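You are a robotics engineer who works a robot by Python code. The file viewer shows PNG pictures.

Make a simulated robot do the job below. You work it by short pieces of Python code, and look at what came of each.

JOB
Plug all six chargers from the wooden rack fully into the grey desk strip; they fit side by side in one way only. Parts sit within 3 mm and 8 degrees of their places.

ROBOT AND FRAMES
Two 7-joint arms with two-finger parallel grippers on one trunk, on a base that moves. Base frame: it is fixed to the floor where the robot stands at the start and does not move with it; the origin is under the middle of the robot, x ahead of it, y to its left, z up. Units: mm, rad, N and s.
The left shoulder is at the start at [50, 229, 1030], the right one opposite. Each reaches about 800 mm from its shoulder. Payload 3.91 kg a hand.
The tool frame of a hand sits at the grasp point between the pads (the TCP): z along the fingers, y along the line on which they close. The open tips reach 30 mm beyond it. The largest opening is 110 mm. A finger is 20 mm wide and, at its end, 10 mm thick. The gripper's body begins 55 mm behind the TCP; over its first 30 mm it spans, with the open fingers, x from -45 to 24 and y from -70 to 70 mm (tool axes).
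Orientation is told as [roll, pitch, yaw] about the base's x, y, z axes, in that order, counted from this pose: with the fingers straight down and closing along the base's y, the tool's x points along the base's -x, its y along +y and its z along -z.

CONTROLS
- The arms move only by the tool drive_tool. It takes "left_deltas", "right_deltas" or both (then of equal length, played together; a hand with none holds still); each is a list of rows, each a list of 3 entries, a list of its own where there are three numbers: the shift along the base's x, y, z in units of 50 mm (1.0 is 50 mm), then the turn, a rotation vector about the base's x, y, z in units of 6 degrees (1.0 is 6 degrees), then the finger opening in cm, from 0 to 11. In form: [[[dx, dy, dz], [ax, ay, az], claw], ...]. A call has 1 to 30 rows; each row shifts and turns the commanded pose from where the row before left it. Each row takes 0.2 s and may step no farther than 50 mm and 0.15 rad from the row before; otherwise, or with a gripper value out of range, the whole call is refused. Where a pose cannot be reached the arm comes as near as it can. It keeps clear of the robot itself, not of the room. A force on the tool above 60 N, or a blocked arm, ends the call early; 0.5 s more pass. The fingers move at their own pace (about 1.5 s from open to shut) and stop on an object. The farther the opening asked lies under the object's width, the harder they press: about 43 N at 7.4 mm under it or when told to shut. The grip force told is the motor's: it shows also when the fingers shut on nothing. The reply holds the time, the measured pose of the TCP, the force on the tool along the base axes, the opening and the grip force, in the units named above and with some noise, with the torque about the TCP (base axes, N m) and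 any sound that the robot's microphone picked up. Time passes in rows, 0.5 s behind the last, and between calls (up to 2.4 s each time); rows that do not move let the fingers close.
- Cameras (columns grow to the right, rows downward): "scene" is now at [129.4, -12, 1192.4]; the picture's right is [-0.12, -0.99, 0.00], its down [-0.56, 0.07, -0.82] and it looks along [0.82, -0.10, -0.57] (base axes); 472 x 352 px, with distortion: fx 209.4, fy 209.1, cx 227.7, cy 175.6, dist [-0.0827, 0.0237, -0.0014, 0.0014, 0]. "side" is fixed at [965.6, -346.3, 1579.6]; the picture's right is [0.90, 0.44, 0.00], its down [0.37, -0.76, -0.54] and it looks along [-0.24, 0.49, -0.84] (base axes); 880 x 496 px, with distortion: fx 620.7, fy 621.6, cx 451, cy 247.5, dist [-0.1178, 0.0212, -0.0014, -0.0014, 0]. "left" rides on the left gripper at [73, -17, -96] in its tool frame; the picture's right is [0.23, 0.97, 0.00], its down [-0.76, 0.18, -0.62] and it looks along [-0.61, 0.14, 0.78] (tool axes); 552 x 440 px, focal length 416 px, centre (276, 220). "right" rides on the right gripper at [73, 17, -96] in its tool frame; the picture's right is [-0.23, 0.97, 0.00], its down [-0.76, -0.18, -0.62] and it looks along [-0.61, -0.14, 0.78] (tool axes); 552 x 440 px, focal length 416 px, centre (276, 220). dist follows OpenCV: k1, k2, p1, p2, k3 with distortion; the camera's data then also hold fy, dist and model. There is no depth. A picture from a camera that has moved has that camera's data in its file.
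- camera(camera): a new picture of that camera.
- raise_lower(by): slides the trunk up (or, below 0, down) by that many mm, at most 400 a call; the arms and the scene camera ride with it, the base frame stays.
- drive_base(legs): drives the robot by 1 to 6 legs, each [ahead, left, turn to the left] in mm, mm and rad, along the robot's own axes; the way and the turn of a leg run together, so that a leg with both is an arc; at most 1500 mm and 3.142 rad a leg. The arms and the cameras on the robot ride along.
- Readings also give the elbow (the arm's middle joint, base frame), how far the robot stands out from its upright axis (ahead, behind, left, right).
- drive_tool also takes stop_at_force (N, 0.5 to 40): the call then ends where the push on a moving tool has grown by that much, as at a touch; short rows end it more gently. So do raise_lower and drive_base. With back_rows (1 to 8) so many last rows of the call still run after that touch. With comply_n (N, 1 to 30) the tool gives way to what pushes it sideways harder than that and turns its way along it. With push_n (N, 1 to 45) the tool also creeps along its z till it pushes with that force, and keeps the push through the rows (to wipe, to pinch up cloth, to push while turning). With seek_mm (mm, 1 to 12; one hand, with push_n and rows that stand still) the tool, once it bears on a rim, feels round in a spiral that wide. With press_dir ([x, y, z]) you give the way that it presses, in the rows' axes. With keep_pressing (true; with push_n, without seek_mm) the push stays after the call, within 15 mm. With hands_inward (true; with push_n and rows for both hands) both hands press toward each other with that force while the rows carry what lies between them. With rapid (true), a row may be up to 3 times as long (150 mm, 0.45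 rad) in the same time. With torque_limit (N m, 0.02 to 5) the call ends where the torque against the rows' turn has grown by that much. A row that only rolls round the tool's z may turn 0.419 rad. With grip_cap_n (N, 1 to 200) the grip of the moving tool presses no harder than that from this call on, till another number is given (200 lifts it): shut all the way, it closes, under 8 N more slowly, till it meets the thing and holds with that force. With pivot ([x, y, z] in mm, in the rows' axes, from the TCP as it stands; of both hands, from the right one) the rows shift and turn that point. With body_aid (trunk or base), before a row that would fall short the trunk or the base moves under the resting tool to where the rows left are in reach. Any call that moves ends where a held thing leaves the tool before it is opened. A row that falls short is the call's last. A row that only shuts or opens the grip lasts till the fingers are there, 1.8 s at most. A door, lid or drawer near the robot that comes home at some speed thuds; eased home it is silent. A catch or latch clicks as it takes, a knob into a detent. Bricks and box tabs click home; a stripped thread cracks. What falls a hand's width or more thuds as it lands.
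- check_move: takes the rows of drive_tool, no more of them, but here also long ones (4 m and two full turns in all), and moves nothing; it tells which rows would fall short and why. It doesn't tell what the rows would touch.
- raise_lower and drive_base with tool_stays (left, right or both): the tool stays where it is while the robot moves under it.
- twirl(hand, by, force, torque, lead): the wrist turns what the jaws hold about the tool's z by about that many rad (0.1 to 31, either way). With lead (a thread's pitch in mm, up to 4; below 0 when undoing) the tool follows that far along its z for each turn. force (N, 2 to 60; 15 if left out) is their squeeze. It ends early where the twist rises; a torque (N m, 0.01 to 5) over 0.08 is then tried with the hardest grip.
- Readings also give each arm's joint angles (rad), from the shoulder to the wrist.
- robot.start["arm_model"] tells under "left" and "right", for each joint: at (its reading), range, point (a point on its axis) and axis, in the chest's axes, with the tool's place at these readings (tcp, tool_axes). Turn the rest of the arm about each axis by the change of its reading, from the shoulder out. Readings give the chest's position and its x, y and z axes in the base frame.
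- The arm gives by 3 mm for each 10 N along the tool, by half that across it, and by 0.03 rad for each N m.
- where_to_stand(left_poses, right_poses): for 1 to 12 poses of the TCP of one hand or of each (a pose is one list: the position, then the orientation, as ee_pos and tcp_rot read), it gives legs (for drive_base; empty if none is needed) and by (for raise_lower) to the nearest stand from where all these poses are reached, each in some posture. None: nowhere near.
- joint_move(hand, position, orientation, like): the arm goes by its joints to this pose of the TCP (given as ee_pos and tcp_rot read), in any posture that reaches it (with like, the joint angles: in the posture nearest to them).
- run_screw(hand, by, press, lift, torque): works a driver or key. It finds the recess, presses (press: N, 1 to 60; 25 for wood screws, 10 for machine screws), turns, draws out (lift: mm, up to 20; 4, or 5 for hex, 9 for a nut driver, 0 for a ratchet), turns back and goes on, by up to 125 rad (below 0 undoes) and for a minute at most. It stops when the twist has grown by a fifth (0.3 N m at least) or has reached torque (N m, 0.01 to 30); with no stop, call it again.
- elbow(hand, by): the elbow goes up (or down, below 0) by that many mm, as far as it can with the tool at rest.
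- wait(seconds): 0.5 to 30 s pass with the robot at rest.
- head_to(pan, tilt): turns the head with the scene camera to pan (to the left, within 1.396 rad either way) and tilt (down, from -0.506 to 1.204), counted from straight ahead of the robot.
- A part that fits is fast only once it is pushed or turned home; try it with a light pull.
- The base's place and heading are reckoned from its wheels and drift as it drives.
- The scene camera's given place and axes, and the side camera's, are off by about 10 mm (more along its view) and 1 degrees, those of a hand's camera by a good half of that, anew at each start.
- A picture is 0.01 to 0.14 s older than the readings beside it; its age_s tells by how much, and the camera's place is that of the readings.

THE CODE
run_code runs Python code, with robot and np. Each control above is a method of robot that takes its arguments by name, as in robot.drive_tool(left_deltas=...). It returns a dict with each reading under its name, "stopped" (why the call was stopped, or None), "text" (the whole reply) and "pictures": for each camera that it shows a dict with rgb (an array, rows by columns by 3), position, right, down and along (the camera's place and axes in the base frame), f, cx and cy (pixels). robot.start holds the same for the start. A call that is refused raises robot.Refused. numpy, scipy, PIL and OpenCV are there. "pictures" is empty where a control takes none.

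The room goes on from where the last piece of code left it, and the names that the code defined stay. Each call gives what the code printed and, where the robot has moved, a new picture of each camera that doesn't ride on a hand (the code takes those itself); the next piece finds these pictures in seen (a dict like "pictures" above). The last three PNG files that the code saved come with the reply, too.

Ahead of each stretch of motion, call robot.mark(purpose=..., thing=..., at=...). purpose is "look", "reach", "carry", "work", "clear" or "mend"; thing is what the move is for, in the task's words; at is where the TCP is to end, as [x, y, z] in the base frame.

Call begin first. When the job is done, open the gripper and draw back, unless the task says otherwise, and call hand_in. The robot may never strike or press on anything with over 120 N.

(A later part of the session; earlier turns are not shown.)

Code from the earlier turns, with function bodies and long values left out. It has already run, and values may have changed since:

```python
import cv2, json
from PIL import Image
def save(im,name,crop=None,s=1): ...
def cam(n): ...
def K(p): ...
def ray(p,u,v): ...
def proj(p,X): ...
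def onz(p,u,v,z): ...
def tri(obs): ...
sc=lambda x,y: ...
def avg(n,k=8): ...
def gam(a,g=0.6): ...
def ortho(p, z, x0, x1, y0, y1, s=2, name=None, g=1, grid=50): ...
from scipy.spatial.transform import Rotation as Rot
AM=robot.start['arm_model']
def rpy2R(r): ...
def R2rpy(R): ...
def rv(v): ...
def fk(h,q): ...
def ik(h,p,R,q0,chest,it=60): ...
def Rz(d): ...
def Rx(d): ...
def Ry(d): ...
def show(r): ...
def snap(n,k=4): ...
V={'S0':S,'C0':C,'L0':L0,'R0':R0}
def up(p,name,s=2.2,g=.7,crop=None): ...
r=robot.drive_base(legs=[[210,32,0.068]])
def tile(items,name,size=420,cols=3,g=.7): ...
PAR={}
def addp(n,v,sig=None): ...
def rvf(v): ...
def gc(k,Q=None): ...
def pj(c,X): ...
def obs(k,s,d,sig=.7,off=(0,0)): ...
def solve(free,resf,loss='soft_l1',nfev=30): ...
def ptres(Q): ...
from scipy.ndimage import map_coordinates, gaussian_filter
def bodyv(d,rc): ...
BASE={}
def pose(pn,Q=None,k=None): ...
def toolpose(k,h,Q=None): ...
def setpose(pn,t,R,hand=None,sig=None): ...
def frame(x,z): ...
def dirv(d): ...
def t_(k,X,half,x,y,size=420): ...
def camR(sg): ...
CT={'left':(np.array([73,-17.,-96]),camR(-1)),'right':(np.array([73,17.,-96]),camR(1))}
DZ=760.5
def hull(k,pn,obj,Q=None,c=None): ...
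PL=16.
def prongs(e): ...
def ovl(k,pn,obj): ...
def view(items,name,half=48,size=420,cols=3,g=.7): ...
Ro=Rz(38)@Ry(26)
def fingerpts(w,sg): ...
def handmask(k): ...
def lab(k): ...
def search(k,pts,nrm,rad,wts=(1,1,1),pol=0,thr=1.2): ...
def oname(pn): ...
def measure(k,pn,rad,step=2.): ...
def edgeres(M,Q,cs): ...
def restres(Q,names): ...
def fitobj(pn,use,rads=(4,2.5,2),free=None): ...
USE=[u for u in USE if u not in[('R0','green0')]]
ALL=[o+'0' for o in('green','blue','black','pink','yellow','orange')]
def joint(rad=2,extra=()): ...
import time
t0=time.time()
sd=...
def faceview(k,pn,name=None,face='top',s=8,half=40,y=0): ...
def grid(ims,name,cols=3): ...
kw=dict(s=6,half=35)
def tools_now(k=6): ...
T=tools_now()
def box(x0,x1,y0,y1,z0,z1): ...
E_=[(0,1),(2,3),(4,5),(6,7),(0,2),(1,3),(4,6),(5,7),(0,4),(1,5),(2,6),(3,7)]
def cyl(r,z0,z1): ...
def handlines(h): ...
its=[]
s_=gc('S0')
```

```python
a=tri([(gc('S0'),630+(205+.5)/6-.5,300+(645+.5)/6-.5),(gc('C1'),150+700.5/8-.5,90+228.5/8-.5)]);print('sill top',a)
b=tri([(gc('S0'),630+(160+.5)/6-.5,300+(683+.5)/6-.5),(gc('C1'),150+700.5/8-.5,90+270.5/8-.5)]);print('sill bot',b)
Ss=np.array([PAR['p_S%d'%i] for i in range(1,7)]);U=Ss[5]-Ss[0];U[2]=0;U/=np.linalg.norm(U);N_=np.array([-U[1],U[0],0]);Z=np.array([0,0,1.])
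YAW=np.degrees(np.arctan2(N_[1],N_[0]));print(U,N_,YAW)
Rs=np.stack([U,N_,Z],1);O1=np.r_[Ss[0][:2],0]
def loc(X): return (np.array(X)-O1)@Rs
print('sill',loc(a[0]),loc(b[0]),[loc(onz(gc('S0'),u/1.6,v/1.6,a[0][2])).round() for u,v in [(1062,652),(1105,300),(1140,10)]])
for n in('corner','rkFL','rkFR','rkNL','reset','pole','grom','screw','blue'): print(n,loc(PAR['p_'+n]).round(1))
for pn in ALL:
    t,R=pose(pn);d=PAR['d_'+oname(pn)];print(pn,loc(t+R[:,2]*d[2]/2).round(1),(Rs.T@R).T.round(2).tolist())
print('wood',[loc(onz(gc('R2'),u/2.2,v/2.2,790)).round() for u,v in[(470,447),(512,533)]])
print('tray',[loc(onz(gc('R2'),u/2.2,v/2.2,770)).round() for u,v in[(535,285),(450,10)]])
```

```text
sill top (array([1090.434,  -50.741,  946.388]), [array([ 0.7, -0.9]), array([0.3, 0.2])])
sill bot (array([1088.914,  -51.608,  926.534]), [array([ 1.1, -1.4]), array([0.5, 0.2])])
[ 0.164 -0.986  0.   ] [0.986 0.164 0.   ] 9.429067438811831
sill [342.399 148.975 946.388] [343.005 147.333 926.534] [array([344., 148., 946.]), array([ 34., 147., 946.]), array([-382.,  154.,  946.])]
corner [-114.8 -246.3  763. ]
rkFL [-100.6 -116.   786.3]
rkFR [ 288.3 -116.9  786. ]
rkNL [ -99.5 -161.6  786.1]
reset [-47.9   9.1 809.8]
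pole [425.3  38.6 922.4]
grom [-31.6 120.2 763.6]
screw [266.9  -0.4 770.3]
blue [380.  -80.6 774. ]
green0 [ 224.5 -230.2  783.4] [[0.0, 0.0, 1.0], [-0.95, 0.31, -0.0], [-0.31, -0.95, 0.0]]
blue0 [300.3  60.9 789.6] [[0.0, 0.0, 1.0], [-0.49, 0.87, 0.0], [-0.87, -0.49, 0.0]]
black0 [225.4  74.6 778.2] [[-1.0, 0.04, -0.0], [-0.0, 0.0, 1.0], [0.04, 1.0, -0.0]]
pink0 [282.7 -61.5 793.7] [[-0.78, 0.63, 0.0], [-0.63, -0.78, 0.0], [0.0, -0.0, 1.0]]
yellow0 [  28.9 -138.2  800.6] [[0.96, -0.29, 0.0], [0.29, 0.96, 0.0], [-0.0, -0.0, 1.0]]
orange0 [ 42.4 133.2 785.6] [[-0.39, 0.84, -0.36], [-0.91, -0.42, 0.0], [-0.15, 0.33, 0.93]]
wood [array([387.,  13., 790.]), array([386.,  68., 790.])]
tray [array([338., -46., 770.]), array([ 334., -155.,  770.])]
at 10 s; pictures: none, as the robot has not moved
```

```python
def surf(x0,x1,y0,y1,z0,z1,st=6):
    g=[np.linspace(a,b,max(2,int(np.ceil((b-a)/st))+1)) for a,b in((x0,x1),(y0,y1),(z0,z1))]
    X=np.stack(np.meshgrid(*g,indexing='ij'),-1);m=np.ones(X.shape[:3],bool);m[1:-1,1:-1,1:-1]=False;return X[m]
def handparts(h,w):
    a=np.linspace(0,2*np.pi,24,endpoint=False);sp=np.random.RandomState(0).normal(size=(200,3));sp/=np.linalg.norm(sp,axis=1)[:,None]
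    f=np.vstack([surf(-10,10,w/2,w/2+10,5,30,4),surf(-10,10,w/2,w/2+15,-55,5,5)])
    return dict(finger=np.vstack([f,f*[1,-1,1]]),body=np.vstack([surf(-24,24,-63,63,-102,-55),surf(-45,-24,-45,45,-102,-55),surf(-12,12,-w/2-15,w/2+15,-70,-55)]+[np.stack([37*np.cos(a),37*np.sin(a),np.full(24,z)],1) for z in(-110,-125,-140,-155)]),
      cam=surf(-17,17,-17,17,-32,3)@CT[h][1].T+CT[h][0],wrist=sp*55+[0,0,-190])
HP={}
def hp(h,w):
    k=(h,round(w))
    if k not in HP: HP[k]=handparts(h,k[1])
    return HP[k]
def lbox(u0,u1,n0,n1,z0,z1): return (O1+Rs@np.array([(u0+u1)/2,(n0+n1)/2,(z0+z1)/2]),Rs,np.array([u1-u0,n1-n0,z1-z0])/2)
def cbox(t,R,d): return (t+R[:,2]*d[2]/2,R,np.array(d)/2)
def envbase():
    dz=PAR['dz'][0];sz=SZ
    return dict(desk=lbox(-115,1400,-247,205,dz-25,dz),strip=lbox(-22,260,-25,25,dz,sz),block=lbox(-73,-21,-25,25,dz,sz+17),rack=lbox(-100,289,-162,-116,dz,dz+24),
     sill=lbox(-900,344,146,400,925,948),wall=lbox(-900,1400,205,400,0,2000),pole=lbox(417,433,30,47,dz,930),pole2=lbox(505,525,30,47,dz,920),wood=lbox(386,560,12,70,dz,792),tray=lbox(333,640,-230,-44,dz,dz+12),cable=lbox(-38,-26,25,125,dz,dz+22))
SZ=PAR['p_S1'][2]
def sdf(X,b):
    q=np.abs((X-b[0])@b[1])-b[2];return np.linalg.norm(np.maximum(q,0),axis=1)+np.minimum(q.max(1),0)
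def clear(h,p,R,w,env,top=3):
    out=[]
    for pn,X in hp(h,w).items():
        Xw=X@R.T+p
        for n,b in env.items(): out.append((round(float(sdf(Xw,b).min()),1),pn,n))
    return sorted(out)[:top]
for o,e in dict(green=0,pink=0,yellow=8,blue=8,black=12.7,orange=-14.5).items(): PAR['e_'+o][0]=e
SOCK=dict(green=0,pink=1,blue=2,yellow=3,black=4,orange=5)
def goal(o,flip=1):
    e=PAR['e_'+o][0];sx=(-np.sign(e) if abs(e)>3 else flip);R=frame(U*sx,Z);t=np.r_[Ss[SOCK[o]][:2],SZ]-R[:,0]*e;return t,R
def env(lying=(),placed=()):
    E=envbase()
    for o in lying: E[o]=cbox(*pose(o+'0'),PAR['d_'+o])
    for o in placed: E[o+'*']=cbox(*goal(o),PAR['d_'+o])
    return E
def grasp(lean,cams,tip):
    # tool pose in the charger frame; hand leans toward +x by lean deg; cams=+1: camera on +x side; tip=(x,z) of the middle of the finger ends
    a=np.radians(lean);z=np.array([-np.sin(a),0,-np.cos(a)]);x=cams*np.array([np.cos(a),0,-np.sin(a)]);R=frame(x,z)
    return np.array([tip[0],0,tip[1]])-30*z,R
def comp(A,B): return A[0]+A[1]@B[0],A[1]@B[1]
def inv(A): return -A[1].T@A[0],A[1].T
CH=(np.array([397.5,80,1030.]),Rz(np.degrees(.14)))
rng=np.random.RandomState(1)
def bestik(h,p,R,ch=None):
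    q0=np.array(AM[h]['at']);best=None
    for q7 in(-2.5,0,2.5):
      for q5 in (1,0):
        s=q0.copy();s[6]=q7
        if not q5: s[4]*=.3;s[5]*=.5;s[0]=.8
        q,e,er,el=ik(h,p,R,s,ch or CH,40)
        sc_=e+er*200+np.abs(q-q0)[:6].sum()*.1
        if best is None or sc_<best[0]: best=(sc_,q,e,er,el)
    return best[1:]
def ev(o,h,lean,cams,tip,Epick,Eplace,flip=1,wopen=16):
    g=grasp(lean,cams,tip);w=PAR['d_'+o][1];A=comp(pose(o+'0'),g);B=comp(goal(o,flip),g)
    print(o,h,'lean',lean,'cam',cams,tip)
    for nm,X,E in(('pick',A,Epick),('place',B,Eplace)):
        q,e,er,el=bestik(h,*X);print('   ',nm,X[0].round(),clear(h,*X,w+wopen,E),'ik',round(e,1),round(er,2),q.round(2),el.round())
others=lambda o,done=():[x for x in SOCK if x!=o and x not in done]
for lean in(-40,-50,-58):
    for cams in(-1,1): ev('orange','left',lean,cams,(0,8),env(others('orange')),env(others('orange')))
for lean in(35,45,55):
    for cams in(-1,1): ev('blue','left',lean,cams,(0,17),env(others('blue',['orange']),['orange']),env(others('blue',['orange']),['orange']))
for lean in(45,60):
    for h,fl in(('left',-1),('right',1)):
        for cams in(-1,1): ev('green',h,lean,cams,(-6,14),env(others('green')),env(['pink','black','yellow'],['orange','blue'] if h=='left' else ['orange']),fl)
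```

```text
orange left lean -40 cam -1 (0, 8)
    pick [1016.  236.  809.] [(4.7, 'body', 'sill'), (14.9, 'finger', 'desk'), (30.7, 'finger', 'cable')] ik 0.0 0.0 [ 1.38  0.1  -1.31  0.92  0.97 -1.53  1.24] [716. 368. 975.]
    place [925.  37. 824.] [(3.4, 'finger', 'strip'), (10.0, 'finger', 'black'), (22.6, 'finger', 'pink')] ik 0.0 0.0 [ 1.17  0.11 -1.14  1.25  1.44 -1.18 -0.58] [699. 370. 918.]
orange left lean -40 cam 1 (0, 8)
    pick [1016.  236.  809.] [(-11.4, 'cam', 'sill'), (12.7, 'body', 'sill'), (14.9, 'finger', 'desk')] ik 0.0 0.0 [ 1.4   0.1  -1.36  0.92  1.01 -1.52 -1.89] [717. 369. 980.]
    place [925.  37. 824.] [(3.4, 'finger', 'strip'), (10.0, 'finger', 'black'), (22.6, 'finger', 'pink')] ik 0.0 0.0 [ 1.16  0.1  -1.12  1.25  1.42 -1.19  2.56] [698. 368. 914.]
orange left lean -50 cam -1 (0, 8)
    pick [1012.  233.  807.] [(13.3, 'finger', 'desk'), (18.3, 'body', 'sill'), (31.0, 'finger', 'cable')] ik 0.0 0.0 [ 1.44  0.15 -1.55  1.1   0.96 -1.45  1.45] [715. 384. 992.]
    place [924.  40. 821.] [(3.0, 'finger', 'strip'), (9.9, 'finger', 'black'), (13.3, 'cam', 'strip')] ik 0.0 0.0 [ 1.09  0.17 -1.1   1.3   1.52 -1.05 -0.68] [685. 388. 895.]
orange left lean -50 cam 1 (0, 8)
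    pick [1012.  233.  807.] [(-6.7, 'cam', 'sill'), (13.3, 'finger', 'desk'), (31.0, 'finger', 'cable')] ik 0.0 0.0 [ 1.37  0.15 -1.41  1.1   0.84 -1.51 -1.74] [712. 382. 971.]
    place [924.  40. 821.] [(3.0, 'finger', 'strip'), (9.9, 'finger', 'black'), (23.6, 'finger', 'pink')] ik 0.0 0.0 [ 1.14  0.19 -1.18  1.3   1.59 -0.99  2.46] [689. 395. 908.]
orange left lean -58 cam -1 (0, 8)
    pick [1009.  231.  805.] [(12.1, 'finger', 'desk'), (25.8, 'cam', 'strip'), (31.4, 'finger', 'cable')] ik 0.0 0.0 [ 1.45  0.17 -1.61  1.2   0.84 -1.44  1.57] [714. 388. 991.]
    place [924.  43. 817.] [(-10.2, 'cam', 'strip'), (3.0, 'finger', 'strip'), (9.9, 'finger', 'black')] ik 0.0 0.0 [ 1.01  0.2  -1.06  1.31  1.61 -0.96 -0.8 ] [672. 396. 876.]
orange left lean -58 cam 1 (0, 8)
    pick [1009.  231.  805.] [(12.1, 'finger', 'desk'), (12.9, 'cam', 'sill'), (30.3, 'body', 'strip')] ik 0.0 0.0 [ 1.42  0.17 -1.57  1.2   0.8  -1.46 -1.59] [713. 388. 984.]
    place [924.  43. 817.] [(3.0, 'finger', 'strip'), (9.9, 'finger', 'black'), (14.9, 'body', 'strip')] ik 0.0 0.0 [ 0.98  0.18 -1.    1.31  1.56 -1.    2.34] [669. 390. 868.]
blue left lean 35 cam -1 (0, 17)
    pick [985.  -8. 807.] [(-11.2, 'cam', 'strip'), (-4.2, 'finger', 'orange*'), (-0.6, 'body', 'orange*')] ik 0.0 0.0 [ 1.09  0.02 -1.22  1.2   0.97 -0.72  0.04] [693. 341. 893.]
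    place [897. 205. 835.] [(11.3, 'finger', 'strip'), (41.8, 'finger', 'desk'), (45.2, 'body', 'block')] ik 0.0 0.0 [ 1.17  0.55 -1.11  1.54  1.6  -1.31  2.46] [647. 495. 932.]
blue left lean 35 cam 1 (0, 17)
    pick [985.  -8. 807.] [(-12.5, 'body', 'orange*'), (-4.2, 'finger', 'orange*'), (4.9, 'finger', 'black')] ik 0.0 0.0 [ 1.2   0.05 -1.4   1.2   1.06 -0.62 -3.  ] [704. 351. 922.]
    place [897. 205. 835.] [(11.3, 'finger', 'strip'), (41.8, 'finger', 'desk'), (42.1, 'cam', 'block')] ik 0.0 0.0 [ 1.14  0.54 -1.07  1.54  1.57 -1.34 -0.68] [647. 492. 925.]
blue left lean 45 cam -1 (0, 17)
    pick [987. -11. 811.] [(2.1, 'finger', 'orange*'), (9.0, 'finger', 'black'), (13.4, 'body', 'orange*')] ik 0.0 0.0 [ 1.19 -0.05 -1.24  1.1   1.05 -0.9   0.02] [706. 320. 920.]
    place [896. 209. 832.] [(9.9, 'finger', 'strip'), (28.7, 'body', 'block'), (40.5, 'finger', 'desk')] ik 0.0 0.0 [ 1.11  0.62 -1.1   1.55  1.74 -1.16  2.34] [630. 511. 922.]
blue left lean 45 cam 1 (0, 17)
    pick [987. -11. 811.] [(-1.4, 'body', 'orange*'), (2.1, 'finger', 'orange*'), (9.0, 'finger', 'black')] ik 0.0 0.0 [ 1.41 -0.02 -1.61  1.1   1.34 -0.69 -3.  ] [721. 331. 979.]
    place [896. 209. 832.] [(9.9, 'finger', 'strip'), (17.7, 'cam', 'block'), (40.5, 'finger', 'desk')] ik 0.0 0.0 [ 1.06  0.59 -1.01  1.55  1.68 -1.22 -0.8 ] [628. 505. 909.]
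blue left lean 55 cam -1 (0, 17)
    pick [989. -14. 814.] [(9.7, 'finger', 'orange*'), (13.3, 'finger', 'black'), (21.1, 'finger', 'desk')] ik 0.0 0.0 [ 1.28 -0.16 -1.25  0.92  1.14 -1.06 -0.03] [714. 288. 949.]
    place [896. 212. 828.] [(8.8, 'finger', 'strip'), (11.9, 'body', 'block'), (28.9, 'body', 'strip')] ik 0.0 0.0 [ 1.05  0.66 -1.09  1.53  1.91 -1.04  2.17] [614. 521. 911.]
blue left lean 55 cam 1 (0, 17)
    pick [989. -14. 814.] [(9.7, 'finger', 'orange*'), (13.3, 'finger', 'black'), (14.1, 'body', 'orange*')] ik 0.0 0.0 [ 1.12 -0.24 -0.92  0.92  0.83 -1.21  3.  ] [698. 264. 912.]
    place [896. 212. 828.] [(-6.2, 'cam', 'block'), (8.8, 'finger', 'strip'), (31.9, 'body', 'block')] ik 0.0 0.0 [ 0.98  0.63 -0.99  1.53  1.83 -1.1  -0.95] [611. 513. 895.]
green left lean 45 cam -1 (-6, 14)
    pick [682.   6. 799.] [(7.5, 'finger', 'desk'), (44.8, 'finger', 'rack'), (65.7, 'body', 'desk')] ik 0.0 0.0 [ 1.49 -0.24 -1.89  2.12  0.68 -1.78  2.11] [ 720.  264. 1001.]
    place [885. 278. 829.] [(6.9, 'finger', 'strip'), (7.0, 'finger', 'block'), (28.4, 'body', 'block')] ik 0.0 0.0 [ 1.    0.73 -0.93  1.55  1.76 -1.29  2.21] [595. 536. 909.]
green left lean 45 cam 1 (-6, 14)
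    pick [682.   6. 799.] [(7.5, 'finger', 'desk'), (44.8, 'finger', 'rack'), (65.7, 'body', 'desk')] ik 0.0 0.0 [ 1.57 -0.27 -1.92  2.12  0.73 -1.72 -0.96] [ 720.  256. 1024.]
    place [885. 278. 829.] [(6.9, 'finger', 'strip'), (7.0, 'finger', 'block'), (28.6, 'finger', 'cable')] ik 0.0 0.0 [ 1.04  0.75 -1.    1.55  1.8  -1.25 -0.94] [596. 541. 919.]
green right lean 45 cam -1 (-6, 14)
    pick [682.   6. 799.] [(7.5, 'finger', 'desk'), (44.8, 'finger', 'rack'), (65.7, 'body', 'desk')] ik 12.9 0.06 [ 1.6   0.1  -2.1   2.51 -2.23  2.01 -0.36] [ 788. -110. 1030.]
    place [890. 248. 829.] [(6.9, 'finger', 'strip'), (8.9, 'finger', 'block'), (30.1, 'finger', 'cable')] ik 0.0 0.0 [ 1.35  0.25 -1.46  1.32 -1.31  0.92 -0.71] [ 783. -156.  966.]
green right lean 45 cam 1 (-6, 14)
    pick [682.   6. 799.] [(7.5, 'finger', 'desk'), (44.8, 'finger', 'rack'), (65.7, 'body', 'desk')] ik 12.9 0.06 [ 1.6   0.1  -2.1   2.51 -2.23  2.01  2.78] [ 788. -110. 1030.]
    place [890. 248. 829.] [(6.9, 'finger', 'strip'), (8.9, 'finger', 'block'), (30.1, 'finger', 'cable')] ik 0.0 0.0 [ 1.38  0.26 -1.5   1.32 -1.27  0.9   2.43] [ 784. -157.  974.]
green left lean 60 cam -1 (-6, 14)
    pick [688.   5. 803.] [(9.6, 'finger', 'desk'), (43.3, 'finger', 'rack'), (70.6, 'finger', 'tray')] ik 0.0 0.0 [ 1.44 -0.15 -1.72  2.05  0.9  -1.7   1.91] [722. 291. 988.]
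    place [884. 282. 822.] [(1.0, 'finger', 'block'), (5.4, 'finger', 'strip'), (15.3, 'body', 'block')] ik 0.0 0.0 [ 0.99  0.82 -1.05  1.49  2.13 -1.09  1.93] [576. 552. 914.]
green left lean 60 cam 1 (-6, 14)
    pick [688.   5. 803.] [(9.6, 'finger', 'desk'), (43.3, 'finger', 'rack'), (70.6, 'finger', 'tray')] ik 0.0 0.0 [ 1.49 -0.16 -1.74  2.05  0.94 -1.66 -1.2 ] [ 723.  289. 1002.]
    place [884. 282. 822.] [(1.0, 'finger', 'block'), (5.4, 'finger', 'strip'), (19.8, 'body', 'block')] ik 0.0 0.0 [ 0.89  0.77 -0.89  1.49  2.01 -1.16 -1.17] [574. 542. 892.]
green right lean 60 cam -1 (-6, 14)
    pick [688.   5. 803.] [(9.6, 'finger', 'desk'), (43.3, 'finger', 'rack'), (70.6, 'finger', 'tray')] ik 12.1 0.05 [ 1.33  0.43 -1.7   2.51 -2.22  2.01 -0.83] [ 773. -212.  959.]
    place [891. 243. 822.] [(5.4, 'finger', 'strip'), (11.5, 'finger', 'block'), (17.5, 'body', 'strip')] ik 0.0 0.0 [ 1.04  0.27 -1.11  1.34 -1.38  0.94 -0.9 ] [ 752. -169.  885.]
green right lean 60 cam 1 (-6, 14)
    pick [688.   5. 803.] [(9.6, 'finger', 'desk'), (43.3, 'finger', 'rack'), (70.6, 'finger', 'tray')] ik 12.0 0.05 [ 1.33  0.43 -1.7   2.51 -2.22  2.01  2.31] [ 773. -212.  959.]
    place [891. 243. 822.] [(-10.4, 'cam', 'strip'), (5.4, 'finger', 'strip'), (11.5, 'finger', 'block')] ik 0.0 0.0 [ 1.2   0.32 -1.36  1.34 -1.15  0.79  2.18] [ 768. -180.  924.]
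at 10 s; pictures: none, as the robot has not moved
```

```python
for k in V:
    V[k]['objs']=list(ALL)
for k in('C2','S2','L2','R2'): V[k]['tool']={h:T[h] for h in('left','right')};V[k]['ws']=dict(left=110,right=110)
addp('strip',[*Ss[0],np.radians(YAW-90)]);addp('su',[(s_-Ss[0])@U for s_ in Ss[1:]]);addp('sf',[28,35,5.5,7.8,2.4],[3,3,2,1,.5])
def sframe(Q=None):
    Q=Q or PAR;v=Q['strip'];return v[:3],rvf([0,0,v[3]]),np.r_[0,Q['su']]
def partmask(k,skip=None,front_of=None):
    c=gc(k);p=V[k];m=np.zeros(p['rgb'].shape[:2],np.uint8)
    def fill(X):
        if ((X-c['position'])@c['along']).min()<15: return
        Y=(X-c['position'])@c['Rm']
        if np.abs(Y[:,:2]/Y[:,2:]).min(0).max()>1.4: return
        uv=np.clip(pj(c,X),-3000,3000);cv2.fillConvexPoly(m,cv2.convexHull(uv.round().astype(np.int32)),1)
    for pn in p.get('objs',[]):
        if pn==skip: continue
        t,R=pose(pn,None,k);d=PAR['d_'+oname(pn)]
        if front_of is not None and np.linalg.norm(t+R[:,2]*d[2]/2-c['position'])>front_of: continue
        fill(bodyv(d,PAR['rc'])@R.T+t)
        if front_of is None:
            for q in prongs(PAR['e_'+oname(pn)][0]):
                if BASE[pn].get('hand'): fill(q@R.T+t)
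    for h,(tp,tR) in p.get('tool',{}).items():
        if h==p['name']: continue
        w=p['ws'][h];H=hp(h,w)
        for X in(fingerpts(w,1),fingerpts(w,-1),box(-45,24,-66,66,-102,-55),box(-38,38,-38,38,-160,-100),H['cam'],H['wrist']): fill(X@tR.T+tp)
        if 'elb' in p:
            sp=H['wrist']+[0,0,190];fill(np.vstack([sp+tp-190*tR[:,2],sp+p['elb'][h]]))
    return cv2.dilate(m,np.ones((5,5),np.uint8))
_hm=handmask
CURM={}
def handmask(k): return _hm(k)|CURM.get(k,0)
_ms=measure
def measure(k,pn,rad,step=2.):
    t,R=pose(pn,None,k);CURM[k]=partmask(k,pn,np.linalg.norm(t+R[:,2]*PAR['d_'+oname(pn)][2]/2-gc(k)['position']));m=_ms(k,pn,rad,step);CURM.pop(k);return m
# socket face samples: (socket, sx, sy, cos, sin)
def facesamples(n):
    L=[]
    for s_ in np.linspace(-1,1,n): L+=[(1,s_,1,0),(-1,s_,-1,0),(s_,1,0,1),(s_,-1,0,-1)]
    for sx in(-1,1):
        for sy in(-1,1): L.append((sx,sy,sx*.7071,sy*.7071))
    return np.array(L,float)
def facepts(A,i,Q):
    t,R,us=sframe(Q);a,b,r=Q['sf'][:3]
    return np.stack([us[i]+A[:,0]*(a/2-r)+r*A[:,2],A[:,1]*(b/2-r)+r*A[:,3],0*A[:,0]],1)@R.T+t
def slotpt(i,sg,Q):
    t,R,us=sframe(Q);return t+R@np.array([us[i],6.35*sg,0])
def mstrip(k,rad,socks=range(6)):
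    CURM[k]=partmask(k);c=gc(k);t,R,us=sframe();out=[];sl=[];mk=handmask(k);Lb=lab(k)[...,0]
    sig={'side':.6,'scene':1.2,'left':.8,'right':.8}[V[k]['name']]
    for i in socks:
        dist=(slotpt(i,0,PAR)-c['position'])@c['along']
        if dist<30: continue
        A=facesamples(int(np.clip(20*c['f']/dist/3,3,10)));X=facepts(A,i,PAR);uv=pj(c,X)
        tang=pj(c,X+np.stack([-A[:,3],A[:,2],0*A[:,0]],1)@R.T*.5)-uv;Nn=np.stack([tang[:,1],-tang[:,0]],1);Nn/=np.linalg.norm(Nn,axis=1)[:,None]
        o=pj(c,X+np.stack([A[:,2],A[:,3],0*A[:,0]],1)@R.T*.5)-uv;Nn*=np.sign((Nn*o).sum(1))[:,None]
        tg,ok=search(k,uv,Nn,rad,pol=-1,thr=1.)
        if ok.sum()>3: out.append(dict(k=k,i=i,A=A[ok],N=Nn[ok],tg=tg[ok],sig=sig))
        if V[k]['name']=='scene': continue
        for sg in(-1,1):
            X0=slotpt(i,sg,PAR);px=dist/c['f'];hu,hv=5.5+1.2*px,min(2.8+1.5*px,5.5)
            for it in range(3):
                a,b=np.meshgrid(np.linspace(-hu,hu,41),np.linspace(-hv,hv,25));Xg=X0+a.reshape(-1,1)*R[:,0]+b.reshape(-1,1)*R[:,1];g=pj(c,Xg)
                gi=g.round().astype(int)
                if gi.min()<0 or gi[:,0].max()>=mk.shape[1] or gi[:,1].max()>=mk.shape[0] or mk[gi[:,1],gi[:,0]].any(): X0=None;break
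                v=map_coordinates(Lb,[g[:,1],g[:,0]],order=1);hi=np.percentile(v,70);lo=v.min()
                if hi-lo<8: X0=None;break
                w=np.clip((hi-v)/(hi-lo)-.35,0,.4);X0=(Xg*w[:,None]).sum(0)/w.sum()
            if X0 is not None: sl.append(dict(k=k,i=i,sg=sg,tg=pj(c,X0)[0],sig=sig*.35))
    CURM.pop(k);return out+sl
def stripres(M,Q,cs):
    return [((pj(cs[m['k']],facepts(m['A'],m['i'],Q))-m['tg'])*m['N']).sum(1)/m['sig'] if 'A' in m else (pj(cs[m['k']],slotpt(m['i'],m['sg'],Q))[0]-m['tg'])/m['sig'] for m in M]
def stripovl(k):
    c=gc(k);t,R,us=sframe();L=[];a=np.linspace(0,2*np.pi,41)[:-1]+.01;A=np.stack([np.sign(np.cos(a)),np.sign(np.sin(a)),np.cos(a),np.sin(a)],1);A=np.vstack([A,A[:1]])
    for i in range(6):
        if (slotpt(i,0,PAR)-c['position'])@c['along']<30: continue
        L.append((pj(c,facepts(A,i,PAR)),(255,255,0)))
        for sg in(-1,1): L.append((pj(c,slotpt(i,sg,PAR)+np.array([[-1,-1],[1,-1],[1,1],[-1,1],[-1,-1]])*PAR['sf'][3:5]/2@R[:,:2].T),(255,128,0)))
    return L
def fingovl(k):
    c=gc(k);h=V[k]['name'];tp,tR=toolpose(k,h);w=V[k].get('w',110)
    return [(pj(c,np.array([[10,sg*w/2,-30],[10,sg*w/2,30],[-10,sg*w/2,30],[-10,sg*w/2,-30]])@tR.T+tp),(0,255,0)) for sg in(-1,1)]
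def full(k,name,s=2.2,g=.7,objs=True,strip=True,crop=None):
    L=(stripovl(k) if strip else [])+(fingovl(k) if V[k]['name'] in('left','right') else [])
    c=gc(k)
    if objs:
        for pn in V[k]['objs']:
            Y=(pose(pn,None,k)[0]-c['position'])@c['Rm']
            if Y[2]>50 and np.abs(Y[:2]/Y[2]).max()<1.1: L+=ovl(k,pn,oname(pn))[:3]
    im=V[k]['rgb'];o=np.zeros(2)
    if crop: im=im[crop[1]:crop[3],crop[0]:crop[2]];o=np.array(crop[:2])
    im=gam(cv2.resize(im,None,fx=s,fy=s,interpolation=cv2.INTER_CUBIC),g)
    for poly,col in L: cv2.polylines(im,[(np.clip((poly-o+.5)*s-.5,-1e4,1e4)*16).round().astype(np.int32)],False,col,1,cv2.LINE_AA,4)
    Image.fromarray(im).save(name)
full('L2','a.png');full('R2','b.png')
```

```text
at 10 s; pictures: a.png, b.png
```

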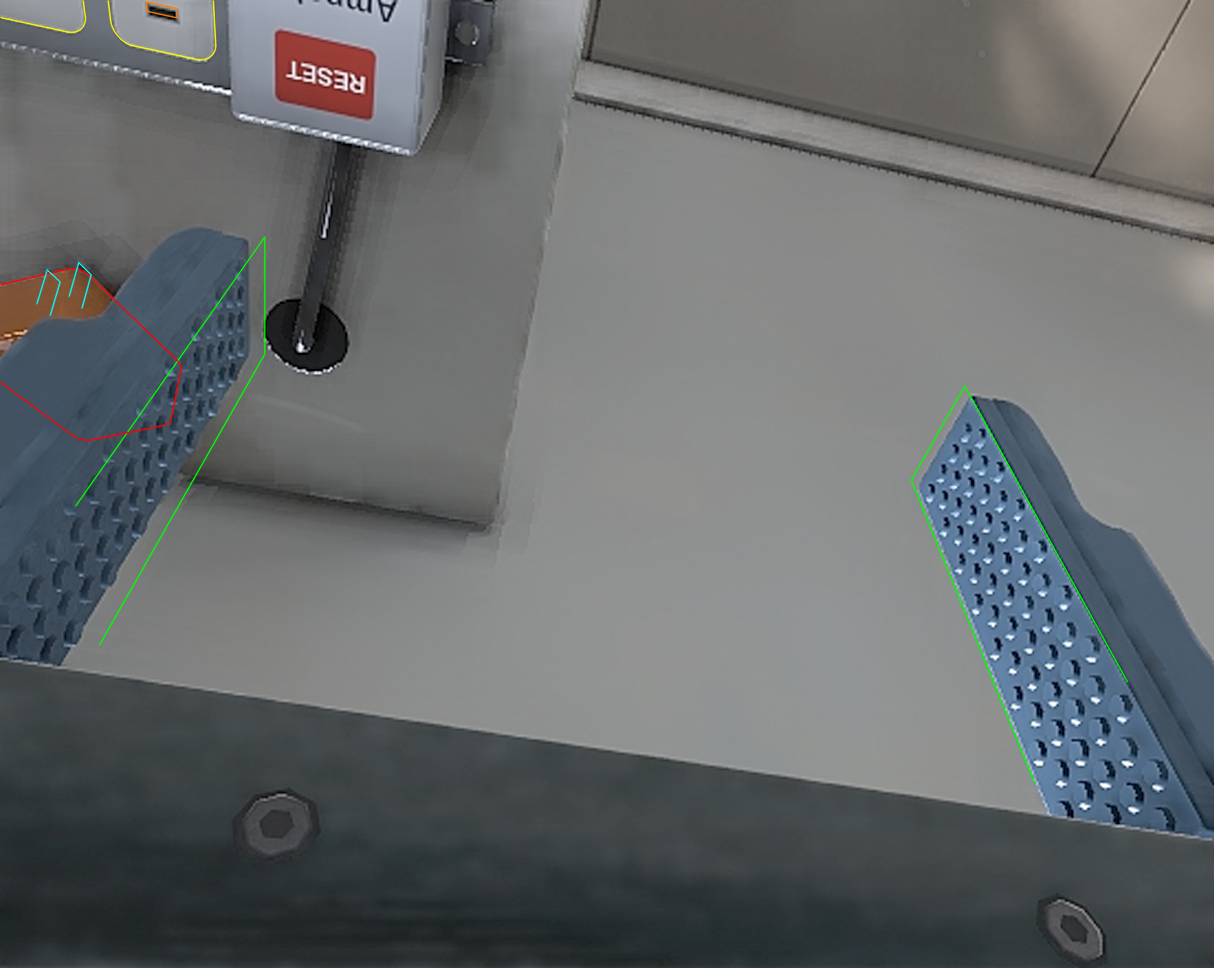

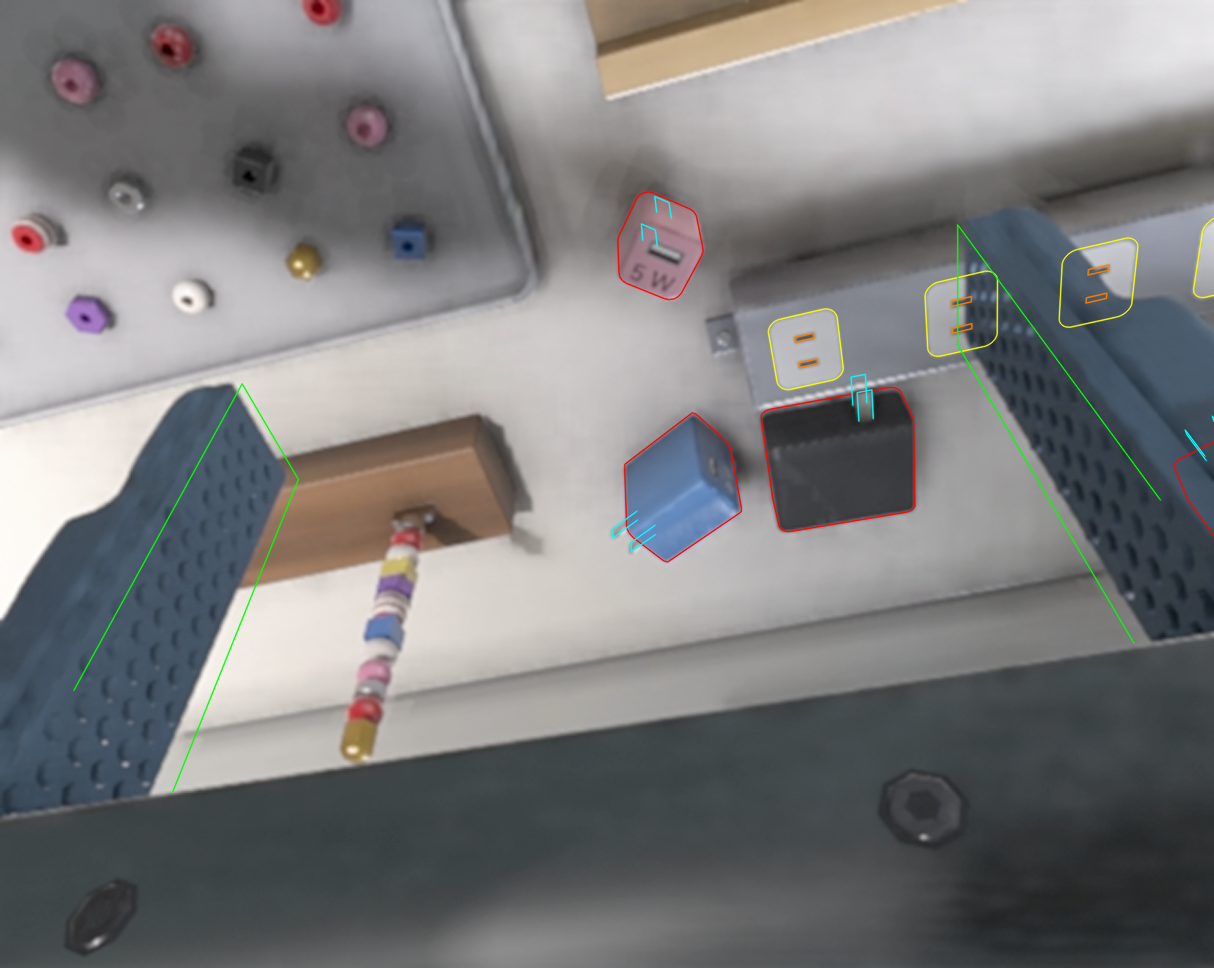

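```python
addp('fing',[1.75,10,30],[1,.3,.7])
FOB=[]
def fob(k,s,lst):
    for (sx,sg,z),(x,y) in lst: FOB.append((k,sx,sg,z,np.array([(x+.5)/s-.5,(y+.5)/s-.5])))
fob('L2',2.2,[((1,-1,1),(248,238)),((-1,-1,1),(249,358)),((1,1,1),(973,395)),((-1,1,1),(919,487))])
fob('R2',2.2,[((1,-1,1),(233,385)),((-1,-1,1),(285,478)),((1,1,1),(967,221)),((-1,1,1),(967,343))])
FED=[('L2',-1,-1,(62,663)),('L2',-1,1,(1050,815)),('R2',-1,-1,(150,795)),('R2',-1,1,(1152,638))]
FED=[(k,sx,sg,(np.array(uv)+.5)/2.2-.5) for k,sx,sg,uv in FED]
def fingres(Q,cs):
    out=[];g,hw,tz=Q['fing']
    for k,sx,sg,z,uv in FOB:
        tp,tR=toolpose(k,V[k]['name'],Q);out.append((pj(cs[k],tp+tR@np.array([sx*hw,sg*(V[k].get('w',110)/2+g),tz]))[0]-uv)/1.)
    for k,sx,sg,uv in FED:
        tp,tR=toolpose(k,V[k]['name'],Q);a,b=pj(cs[k],np.array([[sx*hw,sg*(V[k].get('w',110)/2+g),z] for z in(0,-40)])@tR.T+tp);d=(b-a)/np.linalg.norm(b-a);out.append([(d[0]*(uv-a)[1]-d[1]*(uv-a)[0])/1.])
    return out
SUSE=['S0','R2','L2','C2','R1','L1']
for k in('L2','R2'): addp('j_'+k,[0]*6,[.5]*3+[.002]*3)
USE+=[('L2','orange0'),('L1','orange0')]
POB=[]  # prong points: (view, pose, (dx, sy, z), uv, sigma)
def pobres(Q,cs):
    out=[]
    for k,pn,(dx,sy,z),uv,sg in POB:
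        t,R=pose(pn,Q,k);out.append((pj(cs[k],t+R@np.array([Q['e_'+oname(pn)][0]+dx,sy,z]))[0]-uv)/sg)
    return out
def joint(rad=2,free=None,use=None,suse=None,pts=True,rest=None,nfev=10):
    use=USE if use is None else use;suse=SUSE if suse is None else suse;rest=ALL if rest is None else rest
    M=[measure(k,pn,rad if V[k]['name'] in('left','right') else min(rad,2),3. if V[k]['name'] in('left','right') else 2.) for k,pn in use];M=[m for m in M if len(m['I'])];MS=sum([mstrip(k,rad if V[k]['name'] in('left','right') else min(rad,2)) for k in suse],[])
    ks=set(m['k'] for m in M+MS)|set(f[0] for f in FOB+FED+POB)
    def f(Q):
        cs={k:gc(k,Q) for k in ks}
        r=[x*.7 for x in edgeres(M,Q,cs)]+stripres(MS,Q,cs)+pobres(Q,cs)+[np.tile(restres(Q,rest)/3,12)]
        if pts: r+=fingres(Q,cs)+[ptres(Q),[(Q['dz'][0]-Q['p_corner'][2])/1.,(Q['dz'][0]-Q['p_grom'][2]+.5)/1.]]
        return np.concatenate(r)
    s,sd=solve(free or [n for n in PAR if not n.startswith('e_')],f,nfev=nfev)
    cs={k:gc(k) for k in ks}
    joint.rep=[(m['k'],m['pn'],len(m['I']),round(float(np.median(np.abs(r)))*m['sig'],2)) for m,r in zip(M,edgeres(M,PAR,cs))]
    rr=stripres(MS,PAR,cs)
    joint.rep+=[(k,'strip',sum('A' in m and m['k']==k for m in MS),sum('sg' in m and m['k']==k for m in MS),round(float(np.median(np.abs(np.concatenate([r*m['sig'] for m,r in zip(MS,rr) if m['k']==k]+[[0]])))),2)) for k in suse]
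    return sd
def rep(sd):
    print(joint.rep)
    for n in sd:
        if not n.startswith('p_'): print(n,PAR[n],sd[n].round(2) if len(sd[n])!=6 else sd[n][:3].round(1))
t0=time.time()
for i in range(2): sd=joint()
rep(sd);print(time.time()-t0)
```

```text
[('S0', 'green0', 60, 0.12), ('R1', 'green0', 50, 0.14), ('C2', 'green0', 50, 0.18), ('S0', 'yellow0', 52, 0.23), ('L1', 'yellow0', 78, 0.18), ('C2', 'yellow0', 40, 0.17), ('S0', 'pink0', 42, 0.09), ('R2', 'pink0', 47, 0.14), ('S0', 'blue0', 66, 0.13), ('R2', 'blue0', 62, 0.33), ('C2', 'blue0', 26, 0.22), ('S0', 'black0', 78, 0.19), ('R2', 'black0', 74, 0.17), ('S0', 'orange0', 65, 0.12), ('C2', 'orange0', 28, 0.35), ('L2', 'orange0', 12, 0.06), ('L1', 'orange0', 26, 0.2), ('S0', 'strip', 6, 12, 0.07), ('R2', 'strip', 3, 2, 0.18), ('L2', 'strip', 2, 0, 0.12), ('C2', 'strip', 6, 0, 0.19), ('R1', 'strip', 2, 1, 0.21), ('L1', 'strip', 3, 0, 0.21)]
m_side [ 6.471 -7.691  2.609 -0.009  0.005 -0.016] [3.1 2.7 2.2]
m_scene [  5.159 -13.648  -1.729  -0.003   0.005   0.011] [1.9 2.1 1.7]
m_left [-0.215 -3.331 -0.659 -0.007 -0.006 -0.008] [0.5 0.6 1.9]
m_right [ 1.877 -1.934  2.194 -0.008  0.001  0.009] [0.3 0.6 1.8]
st0 [-2.355  0.516  0.005] [1.78 2.11 0.  ]
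st1 [-1.991  0.121  0.004] [0.79 1.15 0.  ]
rc [4.574 0.79 ] [0.49 0.32]
d_green [40.778 34.837 40.186] [1.1  0.48 0.62]
d_blue [52.535 29.507 44.622] [0.89 0.52 0.56]
d_black [65.185 30.479 51.914] [0.51 0.85 0.47]
d_pink [25.525 26.038 29.163] [0.52 0.61 1.4 ]
d_yellow [42.397 32.729 28.996] [0.37 0.52 0.96]
d_orange [59.46  39.885 26.529] [0.98 0.68 0.98]
green0 [716.539   0.583 783.029  -0.      0.     -0.027] [1.3 0.9 2.2]
blue0 [1009.688  -40.767  788.965    0.       0.      -0.023] [1.7 0.9 2.2]
black0 [971.606  49.776 777.548   0.      0.     -0.007] [1.5 0.9 2.2]
pink0 [872.192 -25.998 778.728   0.      0.     -0.022] [1.4 0.8 2.3]
yellow0 [755.67  210.822 785.95   -0.     -0.     -0.006] [1.1 0.8 2.2]
orange0 [1021.075  238.875  773.495    0.042   -0.058   -0.064] [1.6 1.1 2.3]
dz [762.595] [2.25]
strip [887.331 262.196 793.172  -1.41 ] [1.3  0.83 2.15 0.  ]
su [ 34.82   67.783 118.598 170.506 233.052] [0.2  0.27 0.38 0.47 0.6 ]
sf [26.843 33.785  5.296  7.8    2.4  ] [0.16 0.2  0.34 1.   0.5 ]
fing [ 1.813  9.914 29.992] [0.71 0.16 0.69]
j_L2 [-0.136 -0.053 -0.027 -0.     0.001  0.   ] [0.5 0.5 0.5]
j_R2 [ 0.114  0.036 -0.324  0.001 -0.    -0.002] [0.5 0.5 0.4]
37.87205672264099
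at 10 s; pictures: none, as the robot has not moved
```

```python
def refresh():
    global Ss,U,N_,Rs,O1,SZ
    t,R,us=sframe();Ss=np.array([t+R[:,0]*u for u in us]);U=R[:,0];N_=R[:,1];Rs=R;O1=np.r_[t[:2],0];SZ=t[2]
refresh()
LAST={'r':r};W={'left':110.,'right':110.};OBJS=list(ALL);LOG=[]
def now(): return tools_now(1)
def rvec(R): return Rot.from_matrix(R).as_rotvec()
def path(A,wps,w0,vmax=36,amax=.125,blend=25,ease=True,nrows=None):
    # wps: list of (p,R,w); returns poses at each row
    Pp=[np.array(A[0],float)]+[np.array(x[0],float) for x in wps];RR=[A[1]]+[x[1] for x in wps];ww=[w0]+[x[2] for x in wps]
    c=np.array([max(np.linalg.norm(Pp[i+1]-Pp[i])/vmax,np.linalg.norm(rvec(RR[i+1]@RR[i].T))/amax,1e-3) for i in range(len(wps))]);S_=np.r_[0,np.cumsum(c)]
    def at(s):
        i=int(np.clip(np.searchsorted(S_,s,side='right')-1,0,len(c)-1));f=(s-S_[i])/c[i]
        return Pp[i]+(Pp[i+1]-Pp[i])*f,rvf(rvec(RR[i+1]@RR[i].T)*f)@RR[i],ww[i]+(ww[i+1]-ww[i])*f
    tot=S_[-1];n=nrows or int(np.ceil(tot+(1.5 if ease else 0)));out=[]
    v=np.minimum(1,np.minimum(np.arange(n)+.8,n-np.arange(n)-.2)/2.) if ease else np.ones(n);ss=np.cumsum(v)/v.sum()*tot
    for s in ss:
        b=min(blend/vmax,s,tot-s);L=[at(s+b*x) for x in(-1,-.5,0,.5,1)]
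        out.append((np.mean([l[0] for l in L],0),Rot.from_matrix([l[1] for l in L]).mean().as_matrix(),at(s)[2]))
    return out
def torows(A,ps):
    rows=[];p,R=A
    for q,Rq,w in ps:
        rows.append([((q-p)/50).tolist(),(rvec(Rq@R.T)/np.radians(6)).tolist(),float(np.clip(w/10,0,11))]);p,R=q,Rq
    return rows
def pathclear(h,ps,E,held=None,wheld=None):
    worst={}
    for i,(p,R,w) in enumerate(ps):
        cl=clear(h,p,R,wheld or w+3.6,E,4)
        if held:
            t,Rc=comp((p,R),pose(held));o=oname(held);d=PAR['d_'+o];X=np.vstack([surf(-d[0]/2,d[0]/2,-d[1]/2,d[1]/2,0,d[2])]+prongs(PAR['e_'+o][0]))@Rc.T+t
            cl+=[(round(float(sdf(X,b).min()),1),'held',n) for n,b in E.items()]
        for d,a,b in cl:
            if d<worst.get((a,b),(1e9,))[0]: worst[(a,b)]=(d,i)
    return sorted([(v[0],k,v[1]) for k,v in worst.items()])[:6]
def chk(**kw):
    rr=robot.check_move(**kw);print('check:',rr['text'][:700]);return rr
def run(**kw):
    r=robot.drive_tool(**kw);LAST['r']=r
    for h in('left','right'):
        if h+'_deltas' in kw: W[h]=kw[h+'_deltas'][-1][2]*10
    show(r);return r
CNT={'n':2}
def shoot(names=('left','right','side'),k=4):
    CNT['n']+=1;T=now();r=LAST['r'];out=[]
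    for n in names:
        key={'left':'L','right':'R','side':'S','scene':'C'}[n]+str(CNT['n']);p=snap(n,k);p.update(st=2,objs=list(OBJS),tool={h:T[h] for h in('left','right')},ws={h:r[h+'_grip_width'] for h in('left','right')},elb={h:np.array(r[h+'_elbow']) for h in('left','right')})
        if n in('left','right'): p['w']=r[n+'_grip_width'];addp('j_'+key,[0]*6,[.5]*3+[.002]*3)
        V[key]=p;out.append(key)
    print(out);return out
def err(h,G):
    T=now();print(h,'pose err',(T[h][0]-G[0]).round(2),np.degrees(rvec(T[h][1]@G[1].T)).round(2))
gO=grasp(-47,-1,(2,12.5));A=comp(pose('orange0'),gO);pre=(A[0]-A[1][:,2]*65,A[1])
T=now();ps=path(T['left'],[(*pre,62)],110);E=env(list(SOCK));print(len(ps),pathclear('left',ps,E));rows=torows(T['left'],ps);c_=chk(left_deltas=rows)
print(clear('left',*A,66,env(others('orange'))),pre[0])
```

```text
8 [(13.4, ('body', 'sill'), 7), (34.8, ('finger', 'orange'), 7), (37.8, ('finger', 'sill'), 7), (62.7, ('finger', 'block'), 5), (69.3, ('finger', 'wall'), 7), (112.8, ('finger', 'strip'), 2)]
check: every row is in reach
[(6.8, 'body', 'sill'), (17.5, 'finger', 'desk'), (25.2, 'finger', 'cable')] [993.191 219.831 870.38 ]
at 10 s; pictures: scene, side
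```

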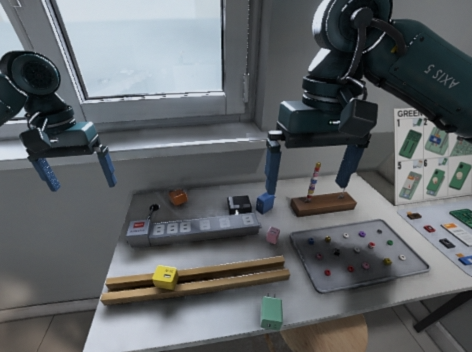

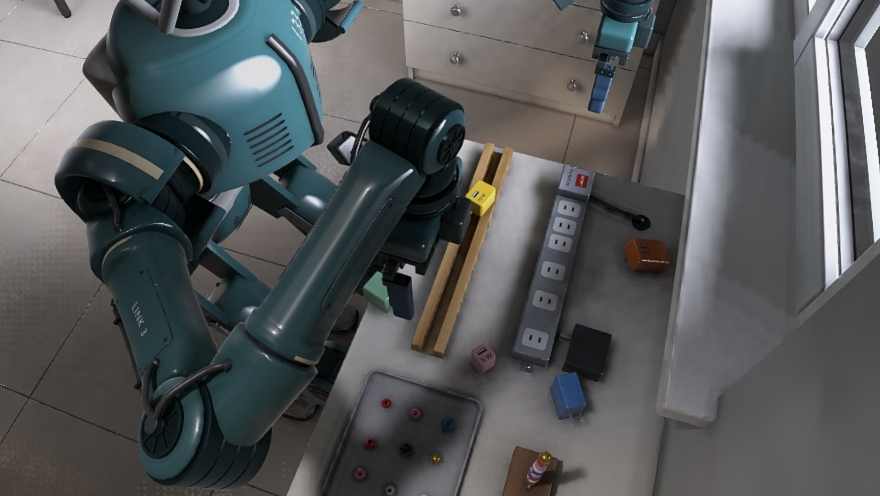

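```python
gO=grasp(-51,-1,(2,12.5));A=comp(pose('orange0'),gO);pre=(A[0]-A[1][:,2]*55-dirv(34)*20,A[1])
T=now();ps=path(T['left'],[(*pre,62)],110);print(len(ps),pathclear('left',ps,E),clear('left',*A,66,env(others('orange'))))
robot.mark(purpose='reach',thing='orange charger',at=A[0].round().tolist())
r=run(left_deltas=torows(T['left'],ps));err('left',pre)
ks=shoot(('left','side'));full(ks[0],'a.png',g=.6)
```

```text
9 [(33.9, ('finger', 'orange'), 8), (36.9, ('body', 'sill'), 8), (47.0, ('finger', 'block'), 6), (53.3, ('finger', 'strip'), 8), (62.6, ('finger', 'sill'), 8)] [(15.3, 'body', 'sill'), (16.9, 'finger', 'desk'), (25.4, 'finger', 'cable')]
stopped None t 12.4
left [973.9, 207.8, 858.5] [-0.001, -0.503, 0.605] F [0.2, -0.2, 0.3] T [0.03, -0.01, -0.02] w 62.5 0.0 q [1.555, 0.195, -1.546, 1.316, 1.047, -1.592, 1.574]
right [795.3, -43.6, 1029.9] [0.0, 0.0, 0.14] F [-0.4, 0.3, 0.8] T [0.01, 0.0, 0.0] w 109.9 0.1 q [1.782, 0.744, -1.168, 1.909, -1.211, 2.019, -1.861]
base [397.8, 80.7, 0.137] chest [397.1, 78.1, 1024.3]
left pose err [-2.    0.29  1.31] [-0.18  0.16  0.2 ]
['L3', 'S3']
at 12 s; pictures: scene, side, a.png
```

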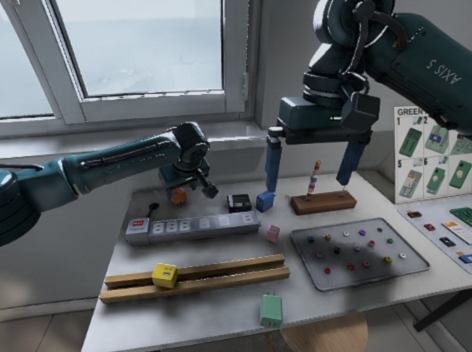

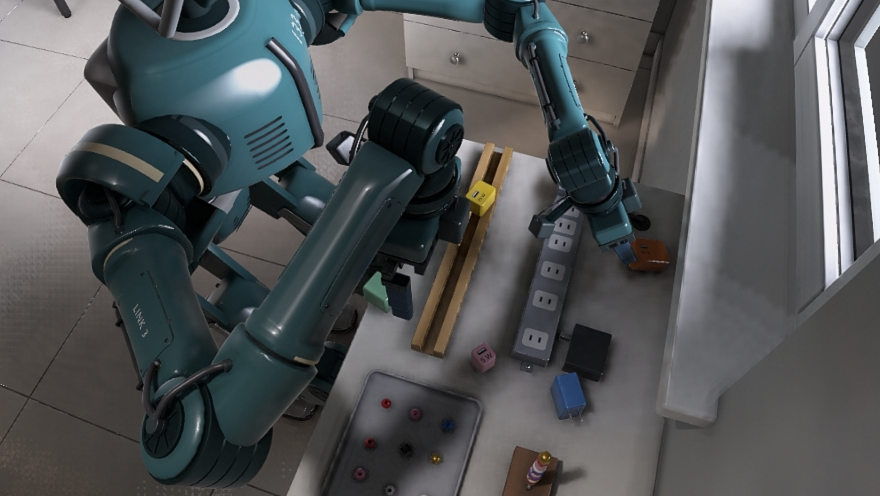

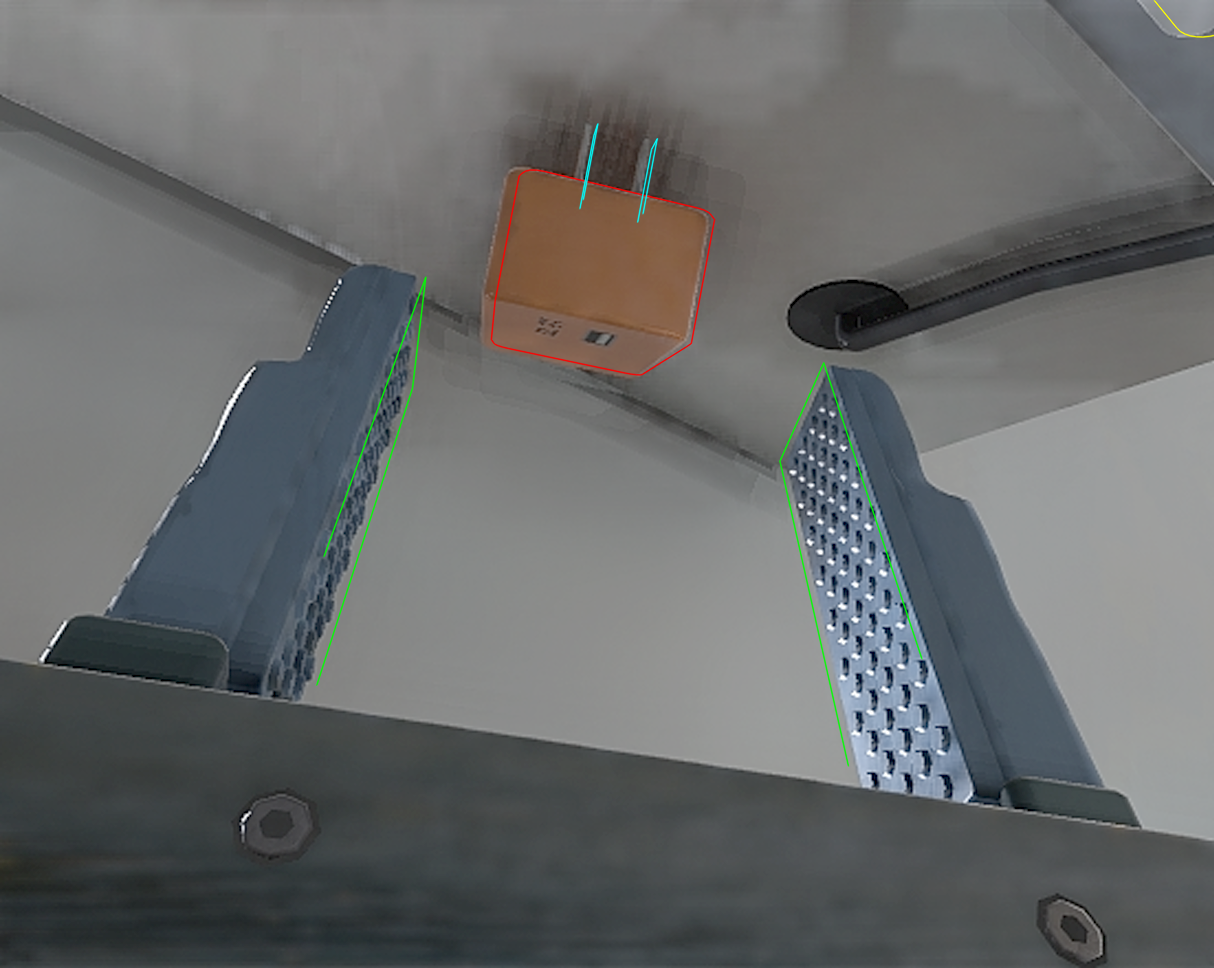

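```python
err('left',pre);ks=shoot(('left','side'));V[ks[0]]['w']=62.
print(robot.camera(camera='left')['text'])
USE+=[('L4','orange0')]
sd=joint(5,free=['orange0','d_orange','j_L4'],use=[u for u in USE if u[1]=='orange0'],suse=[],pts=False,rest=['orange0'])
sd=joint(2.5,free=['orange0','d_orange','j_L4'],use=[u for u in USE if u[1]=='orange0'],suse=[],pts=False,rest=['orange0']);rep(sd)
full('L4','a.png',s=5,g=.6,crop=(170,40,400,230));up(V['L4'],'b.png',10,.6,(235,40,325,110))
```

```text
left pose err [-2.    0.29  1.31] [-0.18  0.16  0.2 ]
['L4', 'S4']
taken
[('S0', 'orange0', 65, 0.22), ('C2', 'orange0', 28, 0.41), ('L2', 'orange0', 12, 0.08), ('L1', 'orange0', 26, 0.3), ('L4', 'orange0', 110, 0.28)]
orange0 [1021.591  238.872  773.405    0.052   -0.069   -0.062] [0.3 0.3 0.3]
d_orange [59.638 40.963 26.299] [0.71 0.23 0.41]
j_L4 [-0.493  0.748 -0.328  0.     0.002  0.002] [0.4 0.4 0.4]
at 12 s; pictures: a.png, b.png
```

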